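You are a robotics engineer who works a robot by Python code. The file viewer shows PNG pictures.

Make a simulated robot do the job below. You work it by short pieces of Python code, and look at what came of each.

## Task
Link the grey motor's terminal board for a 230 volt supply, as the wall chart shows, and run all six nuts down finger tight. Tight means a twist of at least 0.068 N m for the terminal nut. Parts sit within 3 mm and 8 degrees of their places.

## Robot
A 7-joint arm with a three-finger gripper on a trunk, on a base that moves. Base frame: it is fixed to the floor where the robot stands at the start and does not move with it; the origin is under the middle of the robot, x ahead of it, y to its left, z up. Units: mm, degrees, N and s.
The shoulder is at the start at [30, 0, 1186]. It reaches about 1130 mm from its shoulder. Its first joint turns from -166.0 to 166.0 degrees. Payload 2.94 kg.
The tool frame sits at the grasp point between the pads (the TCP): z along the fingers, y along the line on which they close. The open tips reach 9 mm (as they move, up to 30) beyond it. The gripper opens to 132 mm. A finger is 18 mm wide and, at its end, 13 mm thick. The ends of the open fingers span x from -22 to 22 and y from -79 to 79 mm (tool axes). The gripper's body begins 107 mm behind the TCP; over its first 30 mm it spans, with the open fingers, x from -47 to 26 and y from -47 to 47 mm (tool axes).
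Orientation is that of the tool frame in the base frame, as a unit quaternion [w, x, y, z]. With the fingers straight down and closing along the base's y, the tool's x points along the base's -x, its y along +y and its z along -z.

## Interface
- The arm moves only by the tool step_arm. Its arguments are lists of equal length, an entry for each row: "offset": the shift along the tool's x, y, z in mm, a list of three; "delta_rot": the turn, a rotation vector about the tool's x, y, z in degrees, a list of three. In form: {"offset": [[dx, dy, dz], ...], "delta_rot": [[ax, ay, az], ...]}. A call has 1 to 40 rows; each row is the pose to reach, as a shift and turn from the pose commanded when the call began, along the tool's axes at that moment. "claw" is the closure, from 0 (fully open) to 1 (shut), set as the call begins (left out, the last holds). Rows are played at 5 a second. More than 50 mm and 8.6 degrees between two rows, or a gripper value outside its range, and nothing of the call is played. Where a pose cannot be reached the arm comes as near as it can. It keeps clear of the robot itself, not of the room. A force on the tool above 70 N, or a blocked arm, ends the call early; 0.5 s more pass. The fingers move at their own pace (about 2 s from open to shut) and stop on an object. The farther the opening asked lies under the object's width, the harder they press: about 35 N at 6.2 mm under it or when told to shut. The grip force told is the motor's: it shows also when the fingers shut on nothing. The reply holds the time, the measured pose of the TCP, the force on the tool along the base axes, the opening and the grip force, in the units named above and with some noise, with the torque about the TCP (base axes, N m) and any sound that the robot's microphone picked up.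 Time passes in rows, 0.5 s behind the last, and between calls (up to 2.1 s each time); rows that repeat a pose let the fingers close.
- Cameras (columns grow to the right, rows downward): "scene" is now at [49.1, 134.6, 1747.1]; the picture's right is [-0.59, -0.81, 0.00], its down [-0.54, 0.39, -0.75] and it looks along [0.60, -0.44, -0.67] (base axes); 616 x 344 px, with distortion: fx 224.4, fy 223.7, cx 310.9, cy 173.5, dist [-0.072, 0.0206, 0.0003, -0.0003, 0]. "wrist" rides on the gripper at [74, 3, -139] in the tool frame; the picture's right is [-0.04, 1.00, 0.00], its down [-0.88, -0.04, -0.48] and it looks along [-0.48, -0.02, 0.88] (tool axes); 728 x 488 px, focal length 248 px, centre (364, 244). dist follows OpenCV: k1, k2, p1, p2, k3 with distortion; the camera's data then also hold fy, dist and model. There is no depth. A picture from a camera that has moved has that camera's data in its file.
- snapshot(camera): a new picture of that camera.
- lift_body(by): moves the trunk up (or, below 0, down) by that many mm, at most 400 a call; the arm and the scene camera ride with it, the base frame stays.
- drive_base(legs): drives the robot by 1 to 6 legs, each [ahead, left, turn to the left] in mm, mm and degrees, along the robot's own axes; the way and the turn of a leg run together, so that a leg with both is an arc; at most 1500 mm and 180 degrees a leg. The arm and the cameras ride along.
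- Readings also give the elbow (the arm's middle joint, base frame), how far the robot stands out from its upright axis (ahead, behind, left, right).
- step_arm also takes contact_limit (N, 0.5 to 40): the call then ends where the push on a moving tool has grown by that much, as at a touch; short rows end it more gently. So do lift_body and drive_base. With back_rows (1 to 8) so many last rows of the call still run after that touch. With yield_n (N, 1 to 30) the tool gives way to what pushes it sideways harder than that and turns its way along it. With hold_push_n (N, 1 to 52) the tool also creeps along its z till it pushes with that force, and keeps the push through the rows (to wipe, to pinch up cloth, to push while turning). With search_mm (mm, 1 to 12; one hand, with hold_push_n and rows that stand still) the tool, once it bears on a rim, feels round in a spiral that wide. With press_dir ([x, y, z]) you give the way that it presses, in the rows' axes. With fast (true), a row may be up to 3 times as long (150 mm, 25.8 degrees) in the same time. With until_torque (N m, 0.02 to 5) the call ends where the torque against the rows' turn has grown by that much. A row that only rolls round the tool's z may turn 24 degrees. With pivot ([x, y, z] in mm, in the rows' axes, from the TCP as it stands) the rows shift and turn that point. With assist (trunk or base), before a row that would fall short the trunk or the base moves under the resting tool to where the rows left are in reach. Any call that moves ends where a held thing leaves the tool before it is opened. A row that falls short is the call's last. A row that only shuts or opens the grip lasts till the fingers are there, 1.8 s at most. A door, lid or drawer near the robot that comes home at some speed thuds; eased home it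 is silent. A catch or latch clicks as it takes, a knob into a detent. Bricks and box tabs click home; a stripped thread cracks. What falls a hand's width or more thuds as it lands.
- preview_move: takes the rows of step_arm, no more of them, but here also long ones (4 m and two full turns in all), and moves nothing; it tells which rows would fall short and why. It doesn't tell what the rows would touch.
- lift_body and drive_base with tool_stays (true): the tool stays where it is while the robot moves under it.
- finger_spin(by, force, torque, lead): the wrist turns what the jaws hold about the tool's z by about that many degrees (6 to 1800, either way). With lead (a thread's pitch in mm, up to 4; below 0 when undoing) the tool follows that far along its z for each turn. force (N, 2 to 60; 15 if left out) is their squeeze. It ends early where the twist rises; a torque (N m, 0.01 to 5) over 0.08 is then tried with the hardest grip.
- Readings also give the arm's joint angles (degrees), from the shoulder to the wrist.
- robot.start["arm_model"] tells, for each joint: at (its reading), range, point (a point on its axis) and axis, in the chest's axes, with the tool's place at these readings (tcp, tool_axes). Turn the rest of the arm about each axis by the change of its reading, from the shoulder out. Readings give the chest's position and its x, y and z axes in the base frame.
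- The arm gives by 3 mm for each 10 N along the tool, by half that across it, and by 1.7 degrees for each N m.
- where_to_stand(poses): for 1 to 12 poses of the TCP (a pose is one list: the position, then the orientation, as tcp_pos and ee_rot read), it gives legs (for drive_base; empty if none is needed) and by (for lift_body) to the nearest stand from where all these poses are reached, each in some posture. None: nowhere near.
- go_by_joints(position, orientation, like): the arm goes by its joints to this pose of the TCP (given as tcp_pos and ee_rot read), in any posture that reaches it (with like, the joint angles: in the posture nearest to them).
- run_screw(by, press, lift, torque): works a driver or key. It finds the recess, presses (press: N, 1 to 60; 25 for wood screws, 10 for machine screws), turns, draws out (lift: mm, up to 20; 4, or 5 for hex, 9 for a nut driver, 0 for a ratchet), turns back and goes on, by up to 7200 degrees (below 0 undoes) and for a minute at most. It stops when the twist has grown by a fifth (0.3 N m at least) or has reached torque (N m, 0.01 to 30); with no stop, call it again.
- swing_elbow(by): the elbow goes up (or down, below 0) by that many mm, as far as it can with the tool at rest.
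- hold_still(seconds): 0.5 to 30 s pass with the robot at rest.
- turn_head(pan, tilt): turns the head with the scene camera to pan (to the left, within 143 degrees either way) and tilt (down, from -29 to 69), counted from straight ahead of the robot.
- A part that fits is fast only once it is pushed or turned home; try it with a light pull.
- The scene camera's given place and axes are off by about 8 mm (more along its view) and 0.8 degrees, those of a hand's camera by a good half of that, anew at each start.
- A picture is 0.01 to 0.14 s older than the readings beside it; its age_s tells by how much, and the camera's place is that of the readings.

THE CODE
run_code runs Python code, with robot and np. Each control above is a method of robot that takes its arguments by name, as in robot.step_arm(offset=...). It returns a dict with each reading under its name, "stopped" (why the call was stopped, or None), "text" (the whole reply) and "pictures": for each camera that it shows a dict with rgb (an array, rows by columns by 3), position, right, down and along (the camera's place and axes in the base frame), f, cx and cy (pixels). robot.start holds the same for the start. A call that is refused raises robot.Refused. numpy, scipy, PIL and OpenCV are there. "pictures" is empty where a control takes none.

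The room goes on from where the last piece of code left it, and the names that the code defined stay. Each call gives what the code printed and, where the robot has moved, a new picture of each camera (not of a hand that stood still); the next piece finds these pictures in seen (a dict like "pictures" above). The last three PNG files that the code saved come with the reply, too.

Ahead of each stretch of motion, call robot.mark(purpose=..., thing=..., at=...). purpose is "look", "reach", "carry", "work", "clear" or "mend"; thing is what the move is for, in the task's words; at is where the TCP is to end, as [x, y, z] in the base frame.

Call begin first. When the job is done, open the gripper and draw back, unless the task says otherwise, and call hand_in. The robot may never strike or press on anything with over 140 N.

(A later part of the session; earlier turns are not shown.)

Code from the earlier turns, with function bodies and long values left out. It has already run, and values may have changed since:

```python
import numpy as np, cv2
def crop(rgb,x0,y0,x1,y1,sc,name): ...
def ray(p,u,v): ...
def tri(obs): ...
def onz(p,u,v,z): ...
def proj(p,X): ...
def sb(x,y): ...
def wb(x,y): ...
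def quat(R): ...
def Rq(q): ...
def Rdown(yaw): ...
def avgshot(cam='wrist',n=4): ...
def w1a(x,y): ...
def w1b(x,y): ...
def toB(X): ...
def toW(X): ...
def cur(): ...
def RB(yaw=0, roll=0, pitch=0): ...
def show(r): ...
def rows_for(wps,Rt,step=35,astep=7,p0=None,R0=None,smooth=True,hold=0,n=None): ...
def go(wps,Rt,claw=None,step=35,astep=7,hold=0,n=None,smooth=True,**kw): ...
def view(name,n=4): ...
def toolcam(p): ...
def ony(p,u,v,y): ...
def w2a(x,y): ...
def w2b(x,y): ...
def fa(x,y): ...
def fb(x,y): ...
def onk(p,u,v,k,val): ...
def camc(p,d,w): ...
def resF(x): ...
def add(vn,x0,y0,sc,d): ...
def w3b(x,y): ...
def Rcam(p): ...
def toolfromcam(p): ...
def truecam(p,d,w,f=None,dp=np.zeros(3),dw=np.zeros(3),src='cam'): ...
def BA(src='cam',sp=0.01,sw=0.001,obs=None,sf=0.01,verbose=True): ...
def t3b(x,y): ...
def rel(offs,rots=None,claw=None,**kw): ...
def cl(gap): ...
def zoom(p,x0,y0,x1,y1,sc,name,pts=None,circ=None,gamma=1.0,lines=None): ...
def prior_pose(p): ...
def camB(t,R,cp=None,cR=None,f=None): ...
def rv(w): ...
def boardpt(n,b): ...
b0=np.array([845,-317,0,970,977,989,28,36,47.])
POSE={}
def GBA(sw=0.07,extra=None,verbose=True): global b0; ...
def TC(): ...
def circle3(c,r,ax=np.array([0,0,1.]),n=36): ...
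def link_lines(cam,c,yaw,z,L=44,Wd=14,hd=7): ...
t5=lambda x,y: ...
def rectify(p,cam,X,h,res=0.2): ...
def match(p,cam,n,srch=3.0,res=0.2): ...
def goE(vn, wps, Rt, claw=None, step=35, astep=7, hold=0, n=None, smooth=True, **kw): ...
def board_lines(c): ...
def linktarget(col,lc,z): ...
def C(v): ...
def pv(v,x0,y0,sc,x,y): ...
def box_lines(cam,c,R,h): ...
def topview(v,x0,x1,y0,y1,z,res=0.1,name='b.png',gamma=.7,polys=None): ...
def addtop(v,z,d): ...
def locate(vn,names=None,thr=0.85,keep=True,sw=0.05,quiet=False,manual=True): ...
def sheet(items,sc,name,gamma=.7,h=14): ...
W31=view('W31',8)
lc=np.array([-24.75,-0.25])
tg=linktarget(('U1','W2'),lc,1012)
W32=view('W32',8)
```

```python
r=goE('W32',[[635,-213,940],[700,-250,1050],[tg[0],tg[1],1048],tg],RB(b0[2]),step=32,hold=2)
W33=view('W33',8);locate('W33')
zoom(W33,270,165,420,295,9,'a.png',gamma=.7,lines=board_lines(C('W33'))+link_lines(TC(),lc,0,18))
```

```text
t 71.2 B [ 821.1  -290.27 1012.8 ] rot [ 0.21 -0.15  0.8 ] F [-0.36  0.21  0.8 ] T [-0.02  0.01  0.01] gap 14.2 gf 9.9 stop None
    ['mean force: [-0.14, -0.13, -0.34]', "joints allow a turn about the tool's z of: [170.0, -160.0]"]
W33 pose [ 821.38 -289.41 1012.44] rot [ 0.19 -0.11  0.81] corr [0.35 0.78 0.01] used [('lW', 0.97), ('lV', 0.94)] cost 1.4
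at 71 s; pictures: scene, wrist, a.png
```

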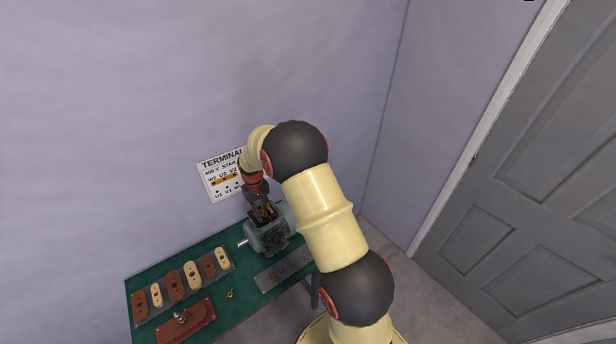

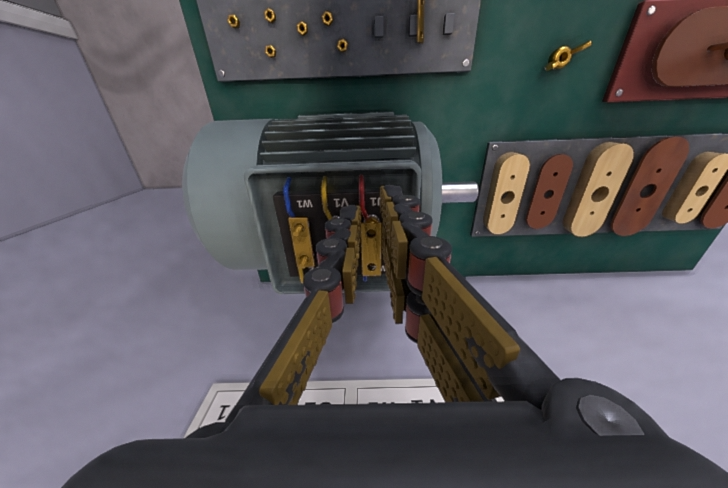

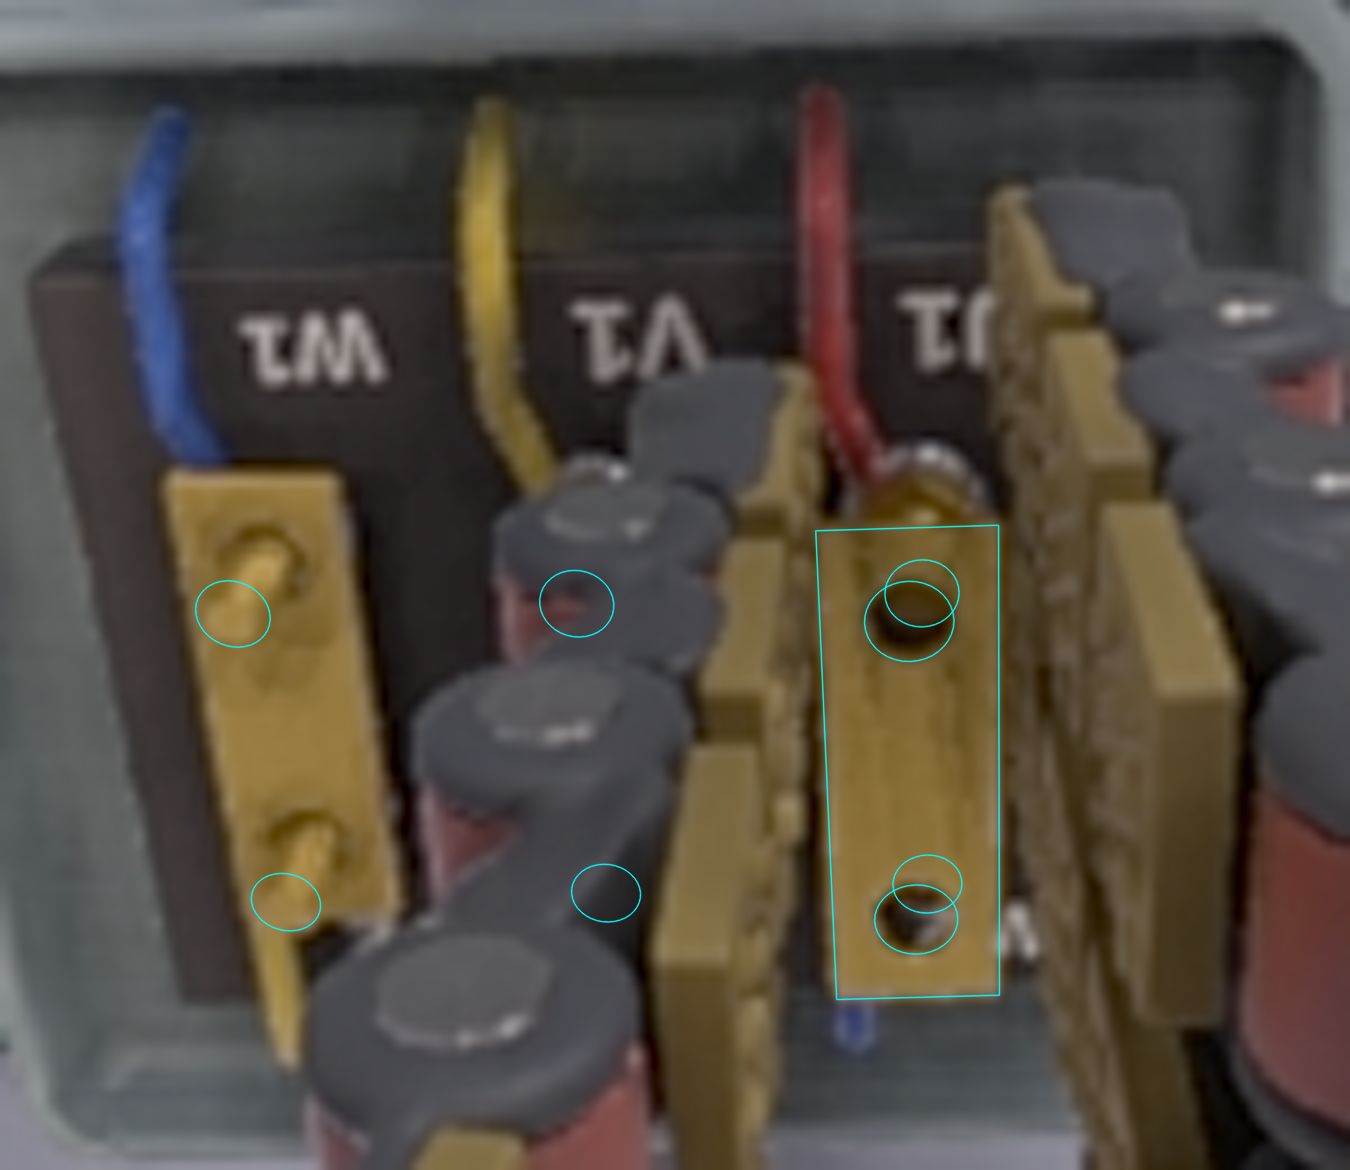

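```python
def point_err(vn,ptool,target):
    t,R=POSE[vn];return np.asarray(target)-(t+R@np.asarray(ptool))
def nudge(vn,dB,n=2,hold=1,**kw):
    R=POSE[vn][1];d=R.T@np.asarray(dB,float)
    return rel([d*(i+1)/n for i in range(n)]+[d]*hold,**kw)
cen=(boardpt('U1',b0)+boardpt('W2',b0))/2
e=point_err('W33',[lc[0],lc[1],20],cen);print(e)
r=nudge('W33',[e[0],e[1],e[2]+1.6])
W34=view('W34',8);locate('W34');print(point_err('W34',[lc[0],lc[1],20],cen))
zoom(W34,345,205,400,290,14,'a.png',gamma=.7)
```

```text
[ 0.59  1.16 -4.31]
t 71.9 B [ 820.96 -289.29 1009.5 ] rot [ 0.21 -0.15  0.8 ] F [-0.26  0.18  0.1 ] T [-0.05 -0.01 -0.03] gap 14.2 gf 9.3 stop None
    ["joints allow a turn about the tool's z of: [170.0, -160.0]"]
W34 pose [ 821.78 -289.22 1009.68] rot [ 0.24 -0.16  0.83] corr [ 0.63 -0.35  0.31] used [('lW', 0.97), ('lV', 0.91)] cost 1.3
[ 0.18  0.94 -1.58]
at 72 s; pictures: scene, wrist, a.png
```

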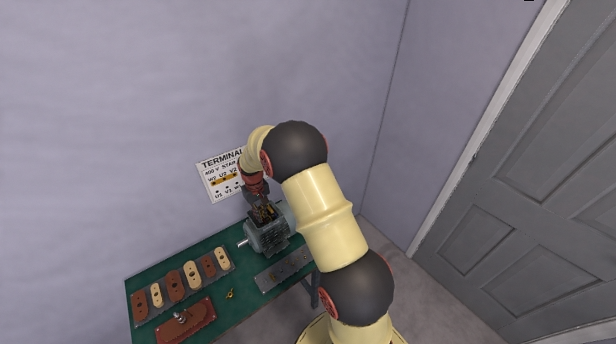

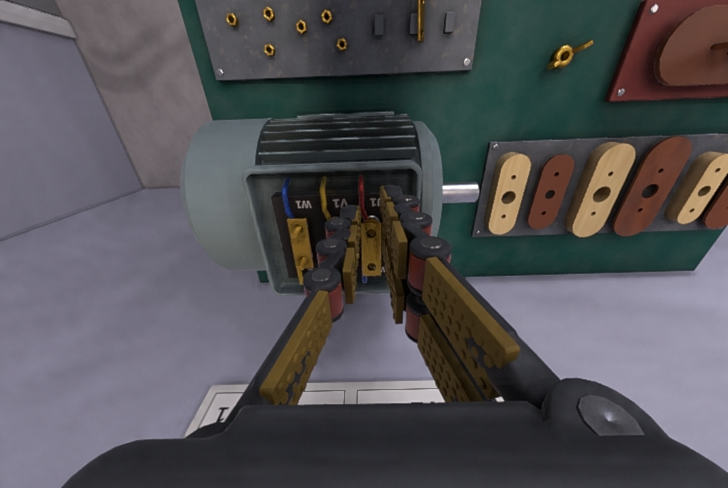

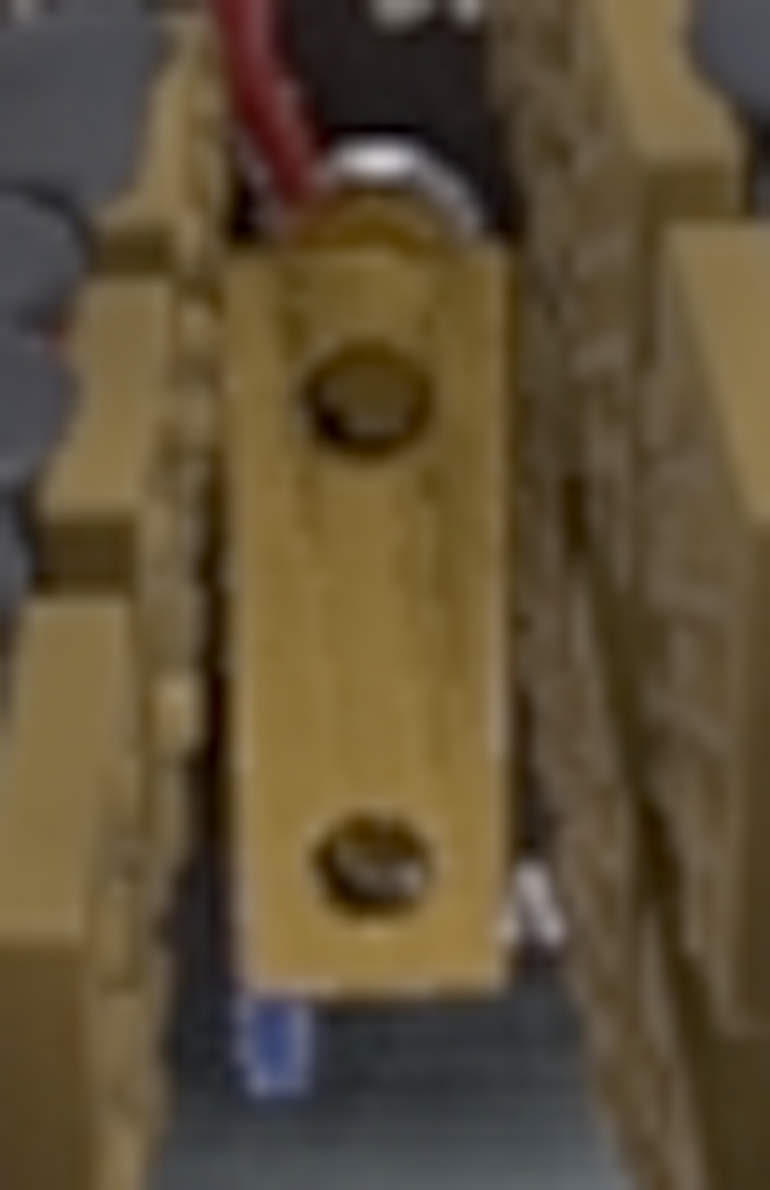

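```python
r=rel([[-.15,.85,0],[-.15,.85,0.5]]+[[-.15,.85,z] for z in [1.2,2,2.8,3.6,4.5,5.5,7,8.5,10]],contact_limit=2.5)
W35=view('W35',8);locate('W35');print(point_err('W35',[lc[0],lc[1],20],cen))
zoom(W35,345,205,400,290,14,'a.png',gamma=.7,lines=link_lines(TC(),lc,0,18))
```

```text
t 74.8 B [ 821.99 -287.51  999.6 ] rot [ 0.21 -0.15  0.8 ] F [ 1.36 -0.7   1.  ] T [-0.04 -0.04 -0.03] gap 14.2 gf 9.9 stop None
    ["joints allow a turn about the tool's z of: [170.0, -160.0]"]
W35 pose [ 821.96 -287.59  999.59] rot [ 0.17 -0.12  0.78] corr [-0.56 -0.17  0.38] used [('lW', 0.97), ('sbr', 0.86)] cost 1.8
[ 0.01 -0.65  8.52]
at 75 s; pictures: scene, wrist, a.png
```

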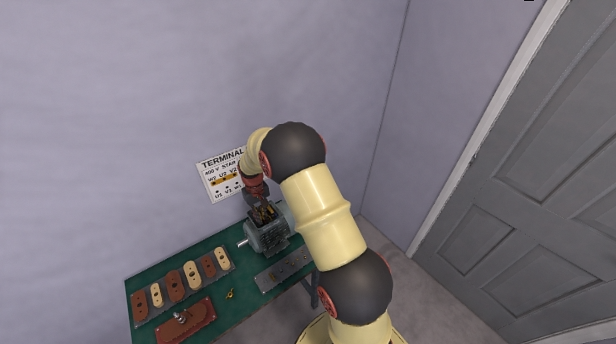

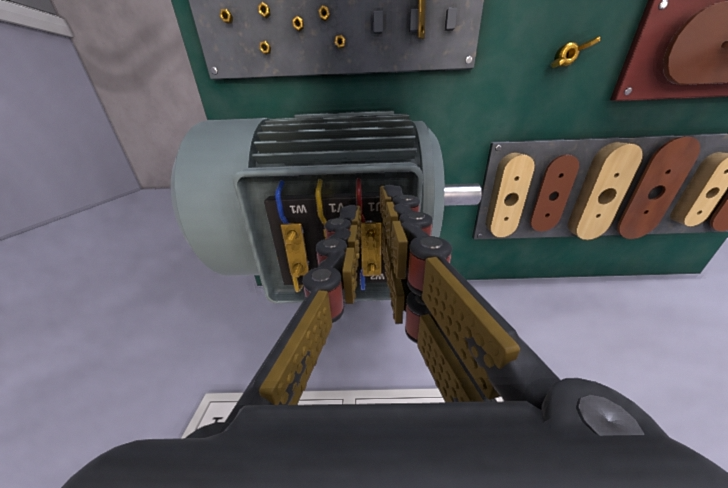

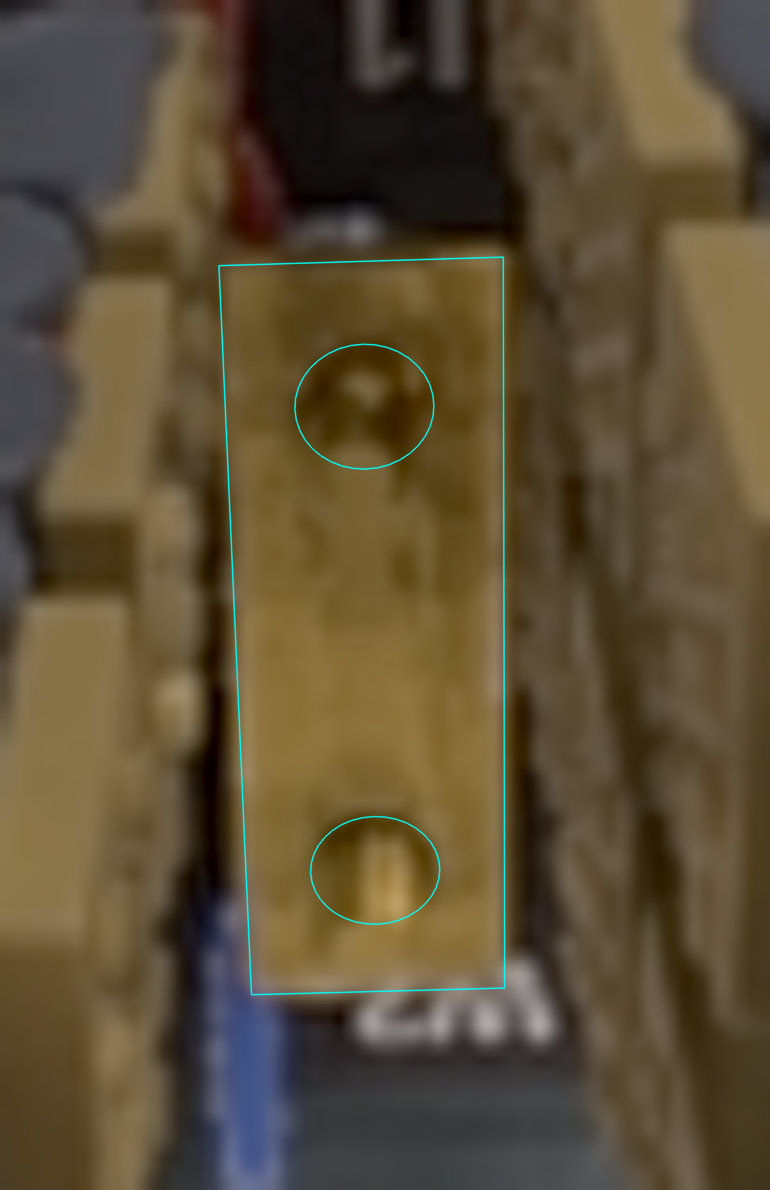

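```python
r=rel([[0,-.3,1.2],[0,-.4,2.4],[0,-.4,3.2]],contact_limit=3)
robot.mark(purpose="clear",thing="second link",at=toW([815,-288,1028]).tolist())
r=rel([[0,0,0]]*4+[[0,0,-6],[0,0,-16],[6,0,-30]],claw=cl(19))
W36=view('W36',8);locate('W36')
zoom(W36,270,165,420,295,9,'a.png',gamma=.7)
```

```text
t 75.5 B [ 821.02 -288.37  996.4 ] rot [ 0.21 -0.15  0.8 ] F [ 0.43 -0.33  0.7 ] T [-0.02 -0.09  0.02] gap 14.2 gf 9.6 stop None
    ["joints allow a turn about the tool's z of: [170.0, -160.0]"]
t 77.8 B [ 813.94 -289.47 1026.2 ] rot [ 0.2  -0.26  0.8 ] F [-0.39 -0.62 -0.5 ] T [ 0.04 -0.   -0.01] gap 19.4 gf 0.0 stop None
    ["joints allow a turn about the tool's z of: [170.0, -160.0]"]
W36 pose [ 814.37 -288.95 1026.76] rot [ 0.16 -0.21  0.83] corr [ 0.73 -0.08  0.81] used [('lW', 0.99), ('lU', 0.96), ('n3', 0.86)] cost 2.6
at 78 s; pictures: scene, wrist, a.png
```

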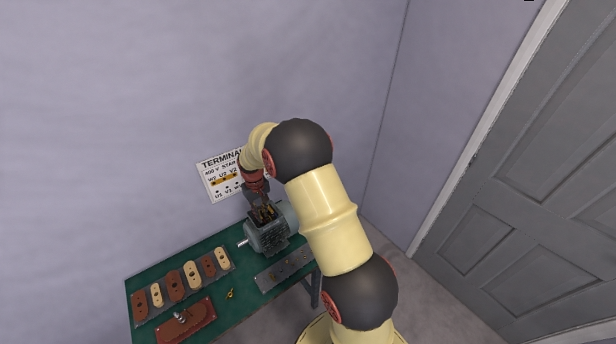

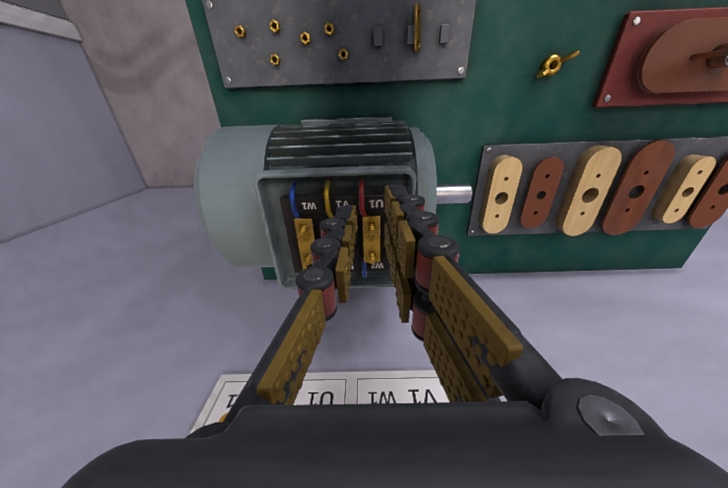

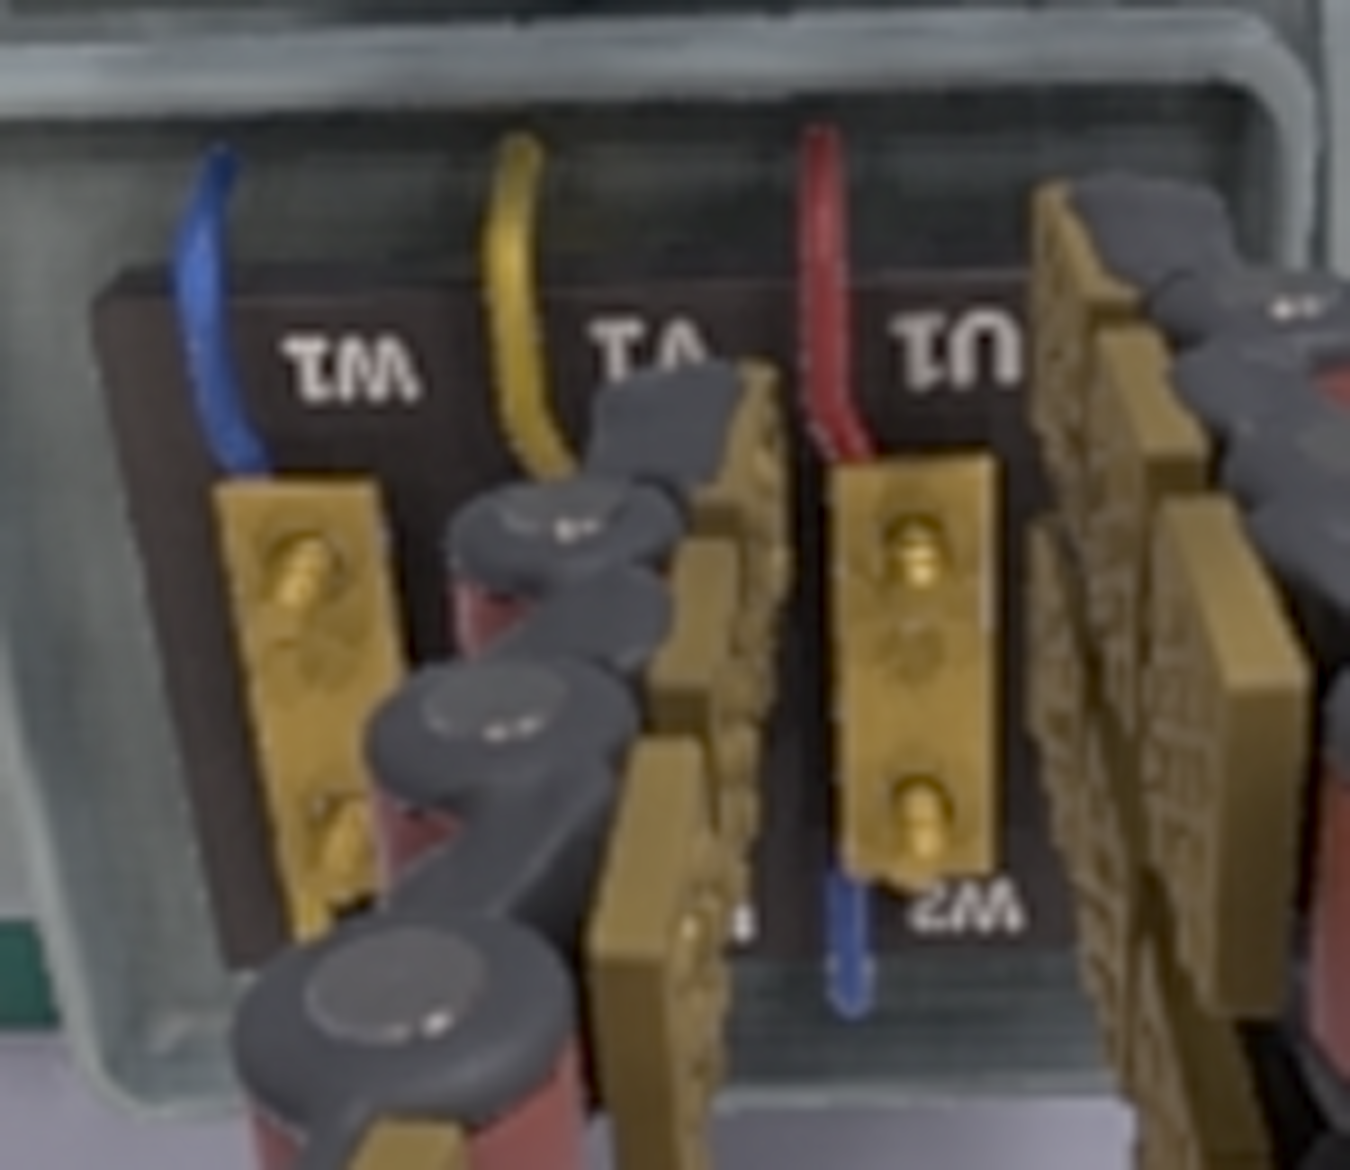

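```python
robot.mark(purpose="reach",thing="third link, leaning on its block",at=toW([665.5,-227,808.5]).tolist())
r=goE('W36',[[775,-275,1040],[675,-232,1005],[665.5,-227,880],[665.5,-227,817]],RB(1.5),step=45,hold=1)
W37=view('W37',8);locate('W37')
topview('W37',620,720,-270,-160,786)
```

```text
t 80.4 B [ 664.24 -224.17  818.3 ] rot [-0.1   0.13  1.36] F [ 0.34  0.11 -1.2 ] T [-0.02 -0.04  0.  ] gap 19.4 gf 0.1 stop None
    ["joints allow a turn about the tool's z of: [170.0, -170.0]"]
W37 pose [ 664.08 -225.05  817.06] rot [-0.09  0.13  1.34] corr [ 0.51 -0.07 -0.66] used [('sbr', 0.95), ('sfl', 0.9), ('sfr', 0.9), ('n6', 0.87)] cost 4.3
at 80 s; pictures: scene, wrist, b.png
```

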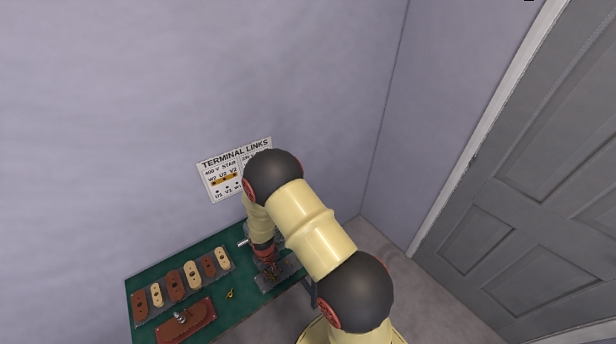

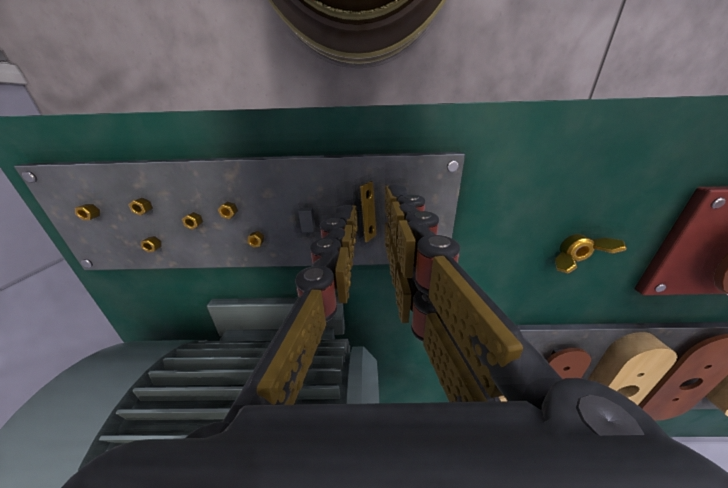

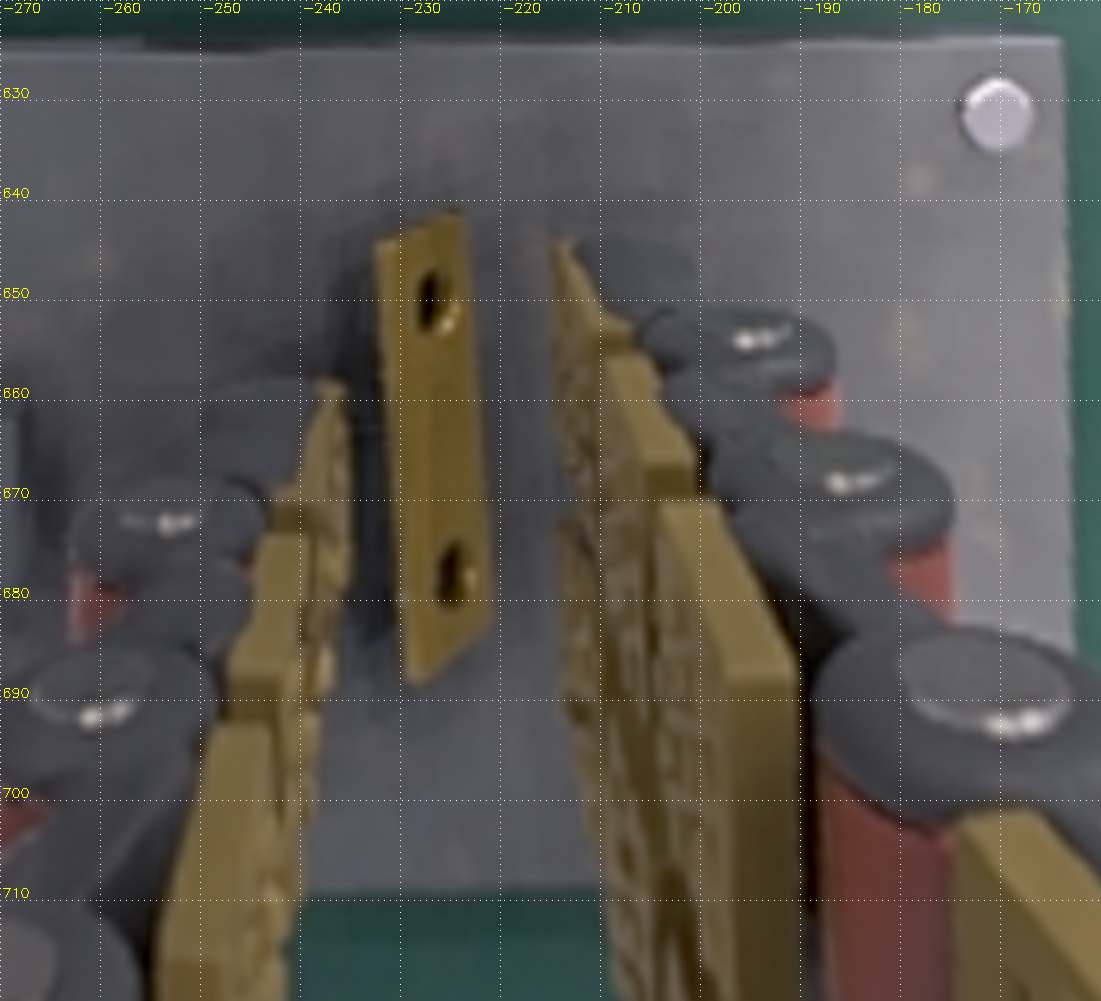

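```python
robot.mark(purpose="work",thing="third link: lay it flat and slide it to the tray's edge",at=toW([660,-197,799]).tolist())
r=rel([[-.6,-.8,4],[-1.2,-.8,8],[-1.2,0.5,8.6]]+[[-1.2,y,8.6] for y in[3,5.5,8,10.5,13,15.5]])
W38=view('W38',8);locate('W38')
topview('W38',620,720,-270,-160,777.4)
```

```text
t 82.6 B [ 668.7  -210.06  809.2 ] rot [-0.1   0.13  1.36] F [-0.48 -0.59  0.1 ] T [-0.04 -0.01 -0.03] gap 19.4 gf 0.0 stop None
    ["joints allow a turn about the tool's z of: [170.0, -170.0]"]
W38 pose [ 667.7  -209.41  807.96] rot [-0.1   0.12  1.3 ] corr [-0.2  -0.1  -0.48] used [('sbr', 0.85), ('sfl', 0.88), ('n3', 0.86), ('n6', 0.88)] cost 2.7
at 83 s; pictures: scene, wrist, b.png
```

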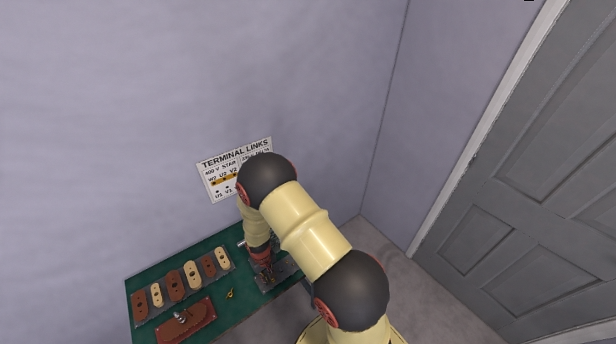

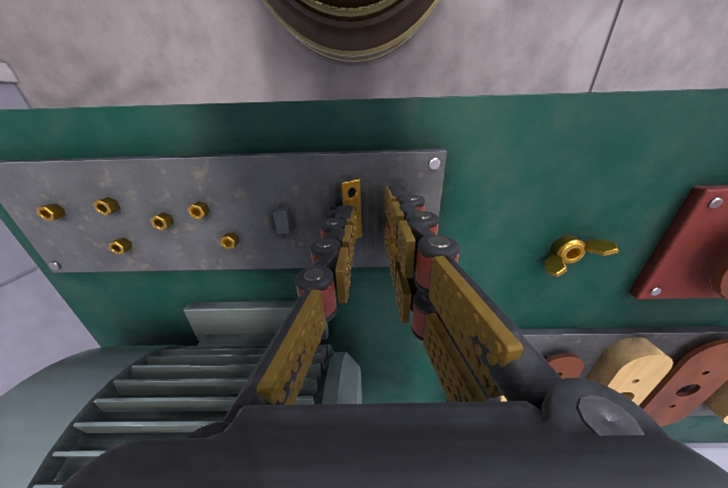

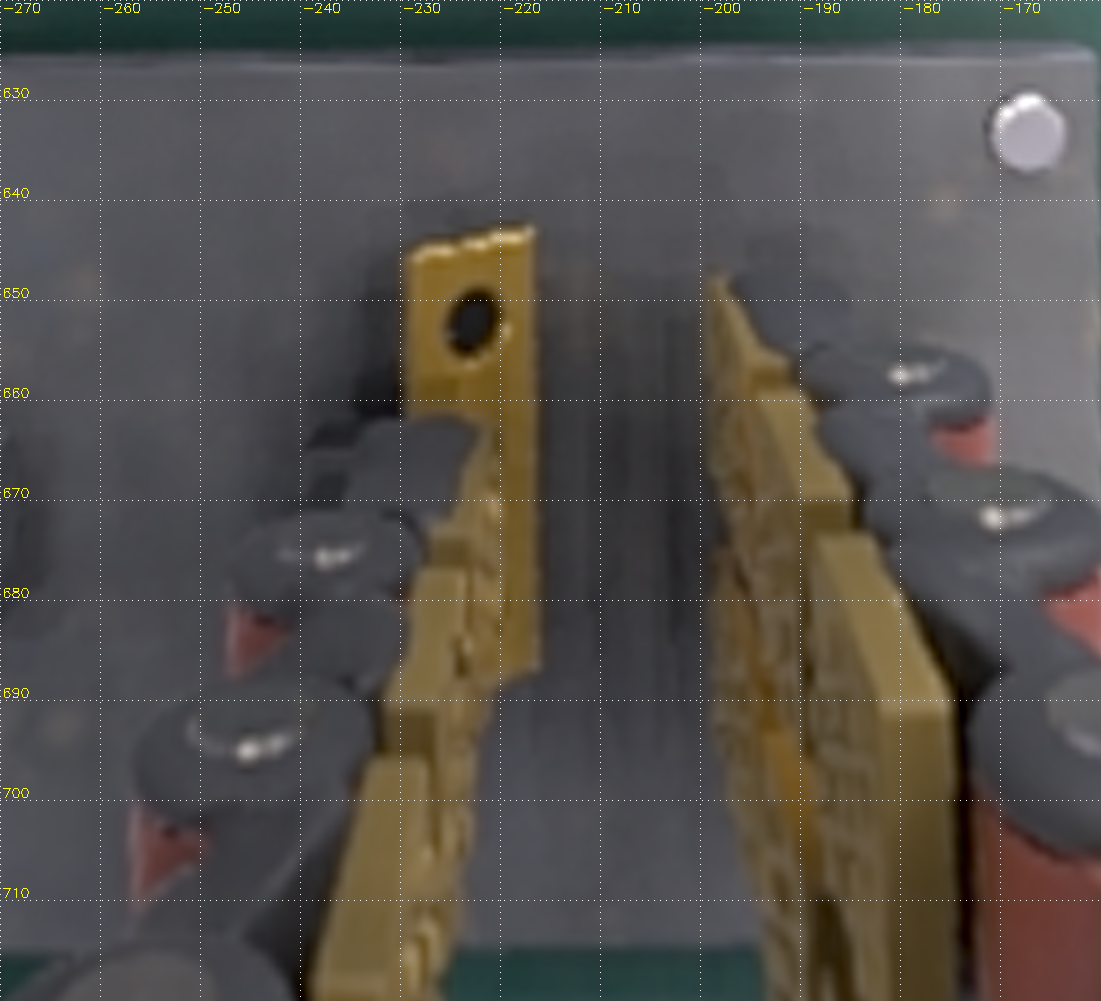

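```python
r=rel([[0,3,-1.5],[0,7,-1.8],[0,9.8,-1.8],[0,9.8,-1.5],[0,9.8,-1]],claw=cl(27.5))
W39=view('W39',8);locate('W39')
topview('W39',620,720,-270,-160,777.4)
```

```text
t 83.9 B [ 667.82 -201.17  809.2 ] rot [-0.1   0.13  1.36] F [ 1.15  0.4  -0.2 ] T [ 0.   -0.02  0.01] gap 28.5 gf 0.0 stop None
    ["joints allow a turn about the tool's z of: [160.0, -170.0]"]
W39 pose [ 667.67 -200.39  809.13] rot [-0.17  0.15  1.32] corr [-0.02 -0.25  0.11] used [('sbr', 0.92), ('sfl', 0.89), ('n2', 0.86), ('n6', 0.89)] cost 4.3
at 84 s; pictures: scene, wrist, b.png
```

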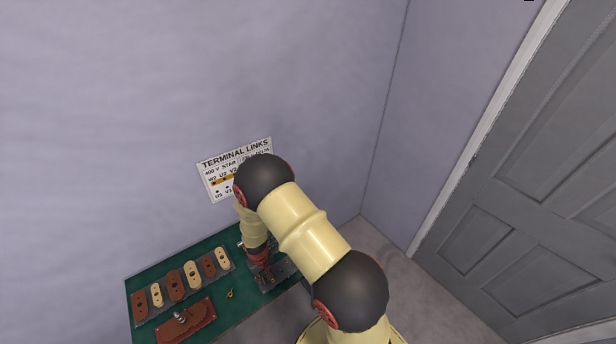

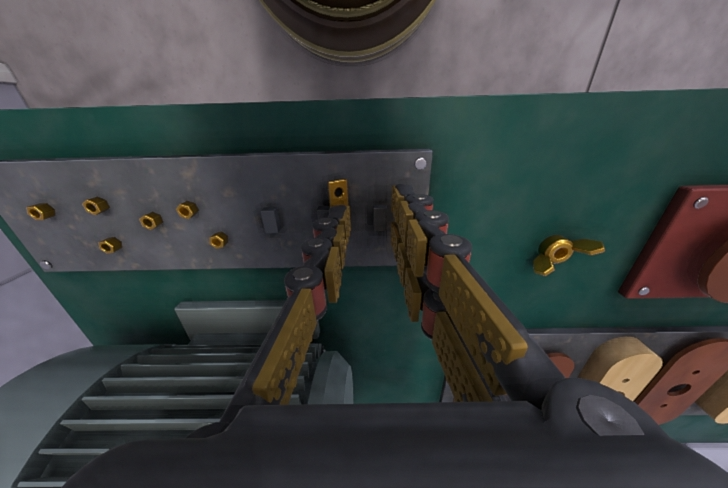

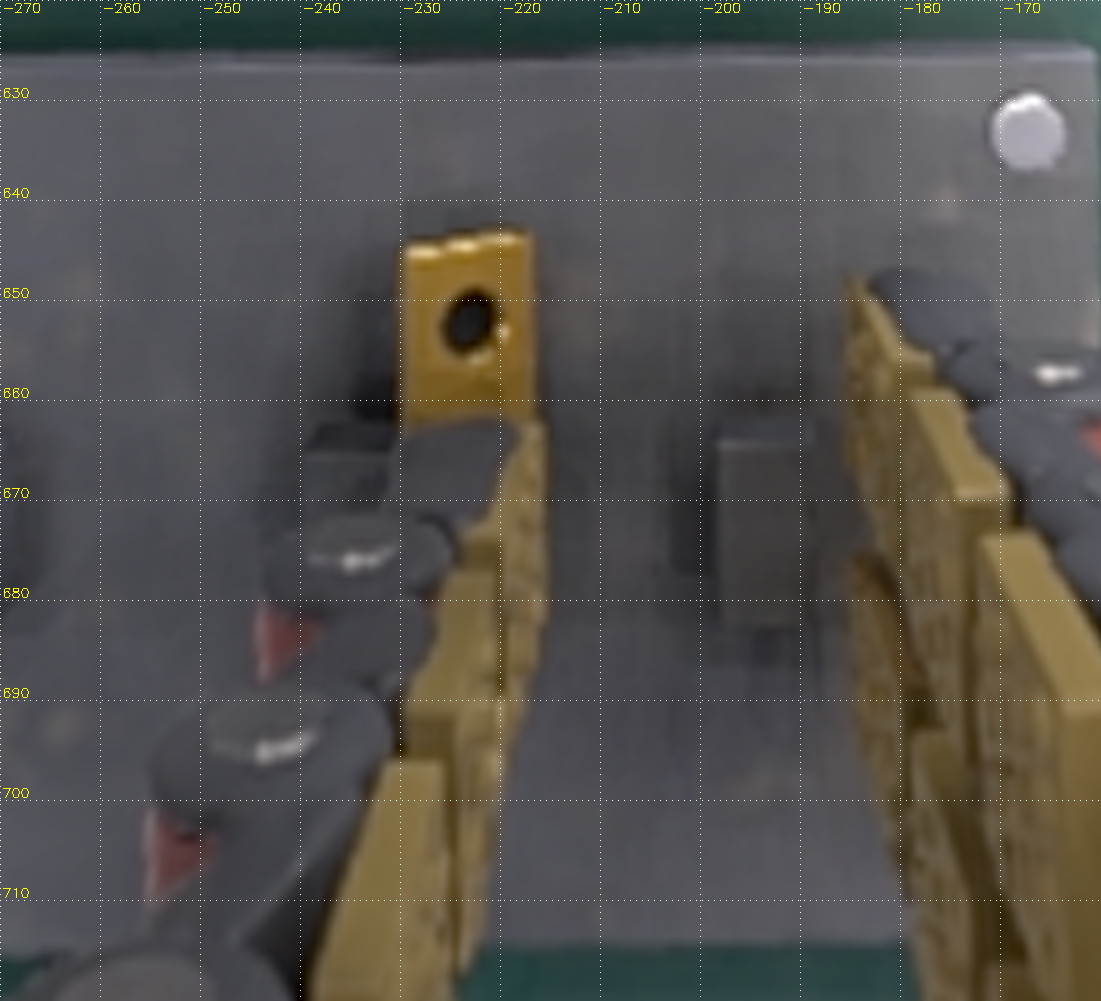

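```python
r=rel([[.3,.6,.5],[.6,1.1,2],[.9,1.1,3.5],[1,1.1,5],[1,1.1,6.5],[1,1.1,7.7],[1,1.1,8.7],[1,1.1,9.5]],contact_limit=5)
W40=view('W40',8);locate('W40')
topview('W40',620,720,-270,-160,777.4)
```

```text
t 85.8 B [ 666.98 -199.37  805.4 ] rot [-0.21  0.15  1.36] F [-0.04 -0.51 -0.1 ] T [0.02 0.   0.01] gap 28.5 gf 0.1 stop stopped in row 7: the force on the tool changed by as much as was asked; the commanded pose now lies on the row's line, as far along as the tool got
    ["joints allow a turn about the tool's z of: [160.0, -170.0]", "stopped in row 7: the force on the tool changed by as much as was asked; the commanded pose now lies on the row's line, as far along as the tool got"]
W40 pose [ 666.65 -198.23  805.  ] rot [-0.2   0.15  1.29] corr [-0.6   0.41 -0.08] used [('sbr', 0.9), ('n3', 0.85), ('n6', 0.89)] cost 3.8
at 86 s; pictures: scene, wrist, b.png
```

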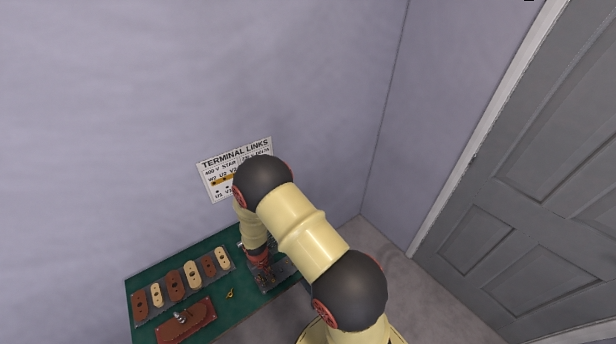

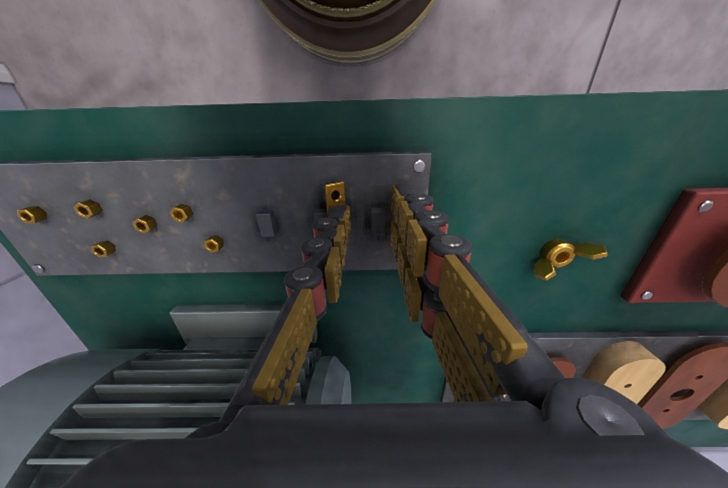

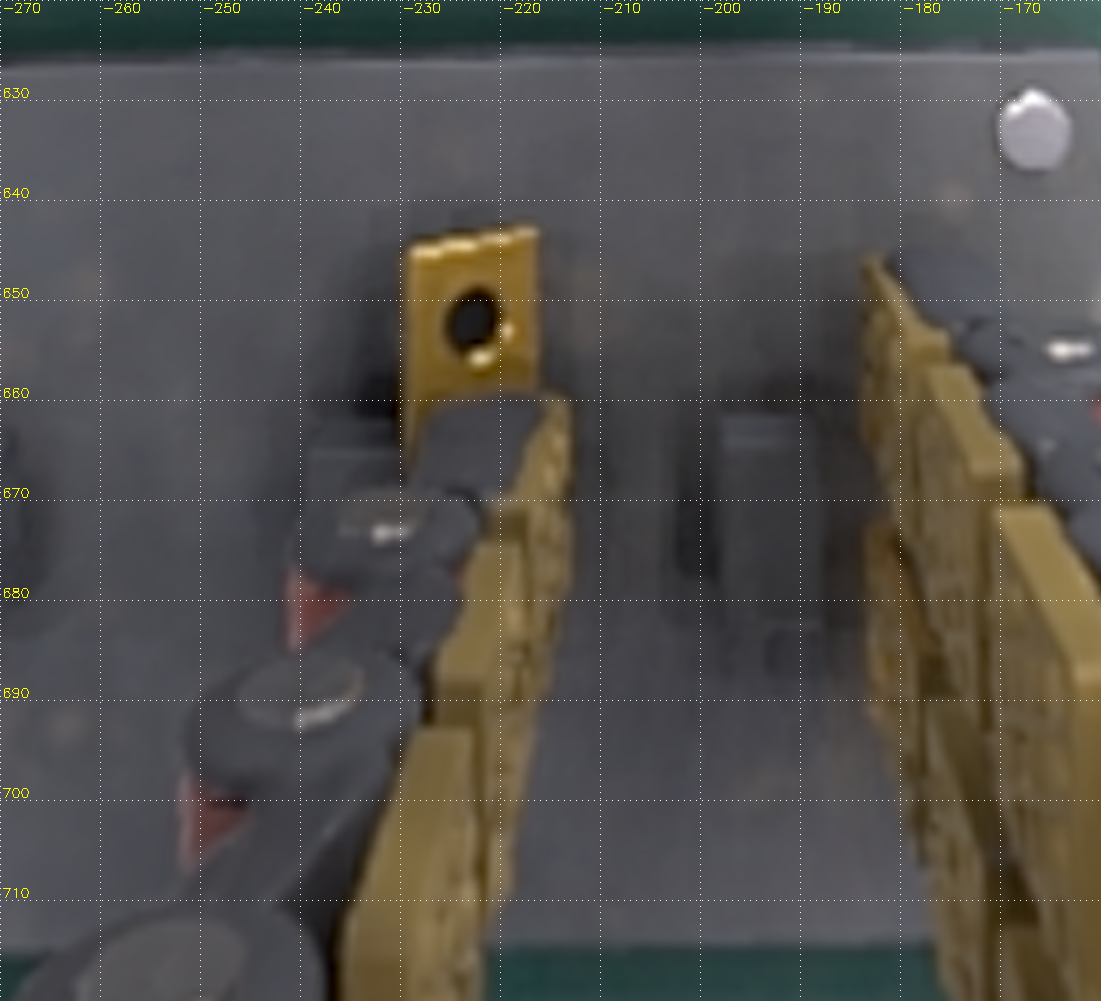

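```python
r=rel([[0,0,0],[0,0,0],[.5,1,0],[1.5,2,0],[3,2.6,0],[4.5,2.8,0],[6,2.8,0],[6,2.8,0],[6,2.8,0]],hold_push_n=3)
W41=view('W41',8);locate('W41')
topview('W41',620,720,-270,-160,777.4)
```

```text
t 87.8 B [ 660.77 -196.03  803.2 ] rot [-0.11  0.02  1.36] F [ 0.71 -0.41  3.5 ] T [-0.05  0.    0.03] gap 28.5 gf 0.1 stop None
    ['mean force: [1.04, 0.8, 3.09]', "joints allow a turn about the tool's z of: [160.0, -170.0]"]
W41 pose [ 660.66 -195.07  802.59] rot [-0.2   0.02  1.34] corr [-0.    0.65 -0.17] used [('sbr', 0.91), ('n6', 0.89)] cost 1.2
at 88 s; pictures: scene, wrist, b.png
```

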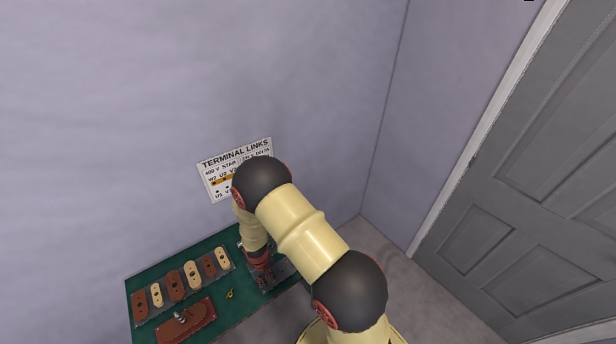

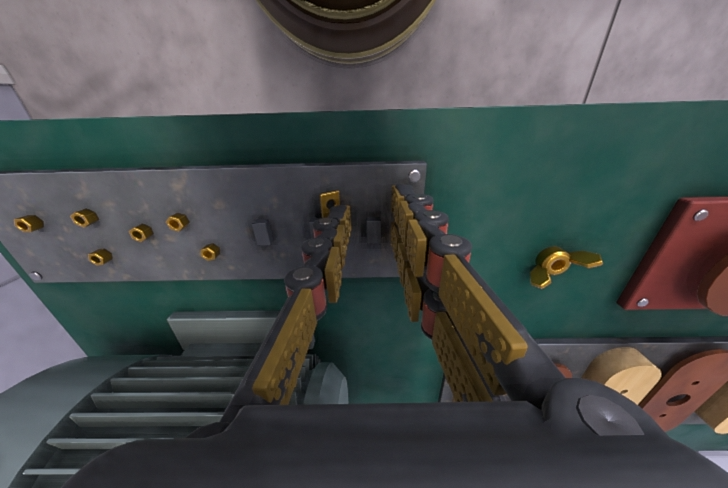

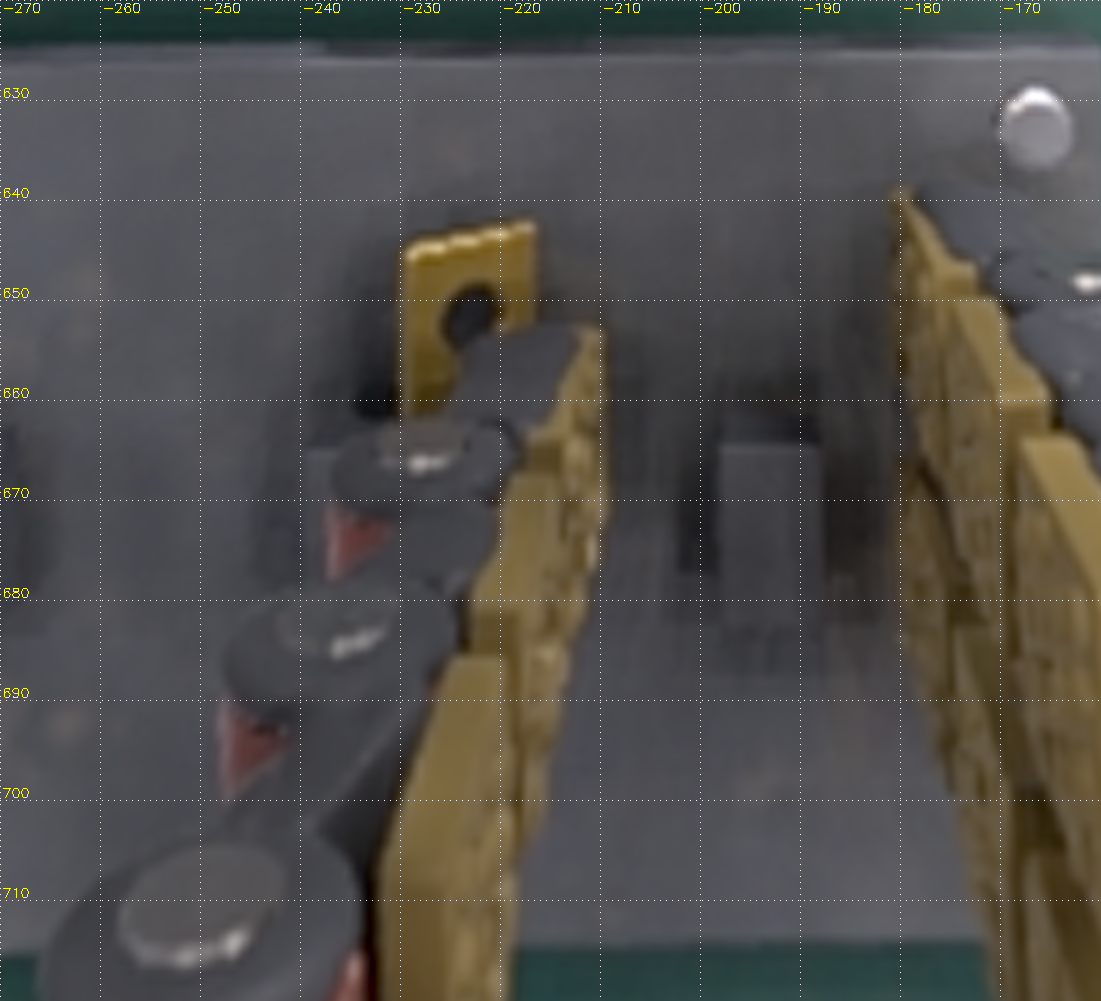

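```python
r=goE('W41',[[661,-196,815],[700,-199.3,817],[700,-199.3,802]],RB(0.8),step=20,hold=1)
W42=view('W42',8);locate('W42')
topview('W42',620,730,-270,-160,777.4)
```

```text
t 89.1 B [ 699.03 -200.44  801.8 ] rot [ 0.11 -0.02  0.8 ] F [ 0.34  0.11 -0.2 ] T [-0.02 -0.   -0.04] gap 28.5 gf 0.2 stop None
    ["joints allow a turn about the tool's z of: [170.0, -170.0]"]
W42 pose [ 699.81 -199.9   800.47] rot [0.13 0.03 0.81] corr [ 0.16  0.15 -0.83] used [('sfl', 0.95), ('n2', 0.89), ('n3', 0.87), ('n4', 0.87), ('n5', 0.88), ('n6', 0.9)] cost 2.8
at 89 s; pictures: scene, wrist, b.png
```

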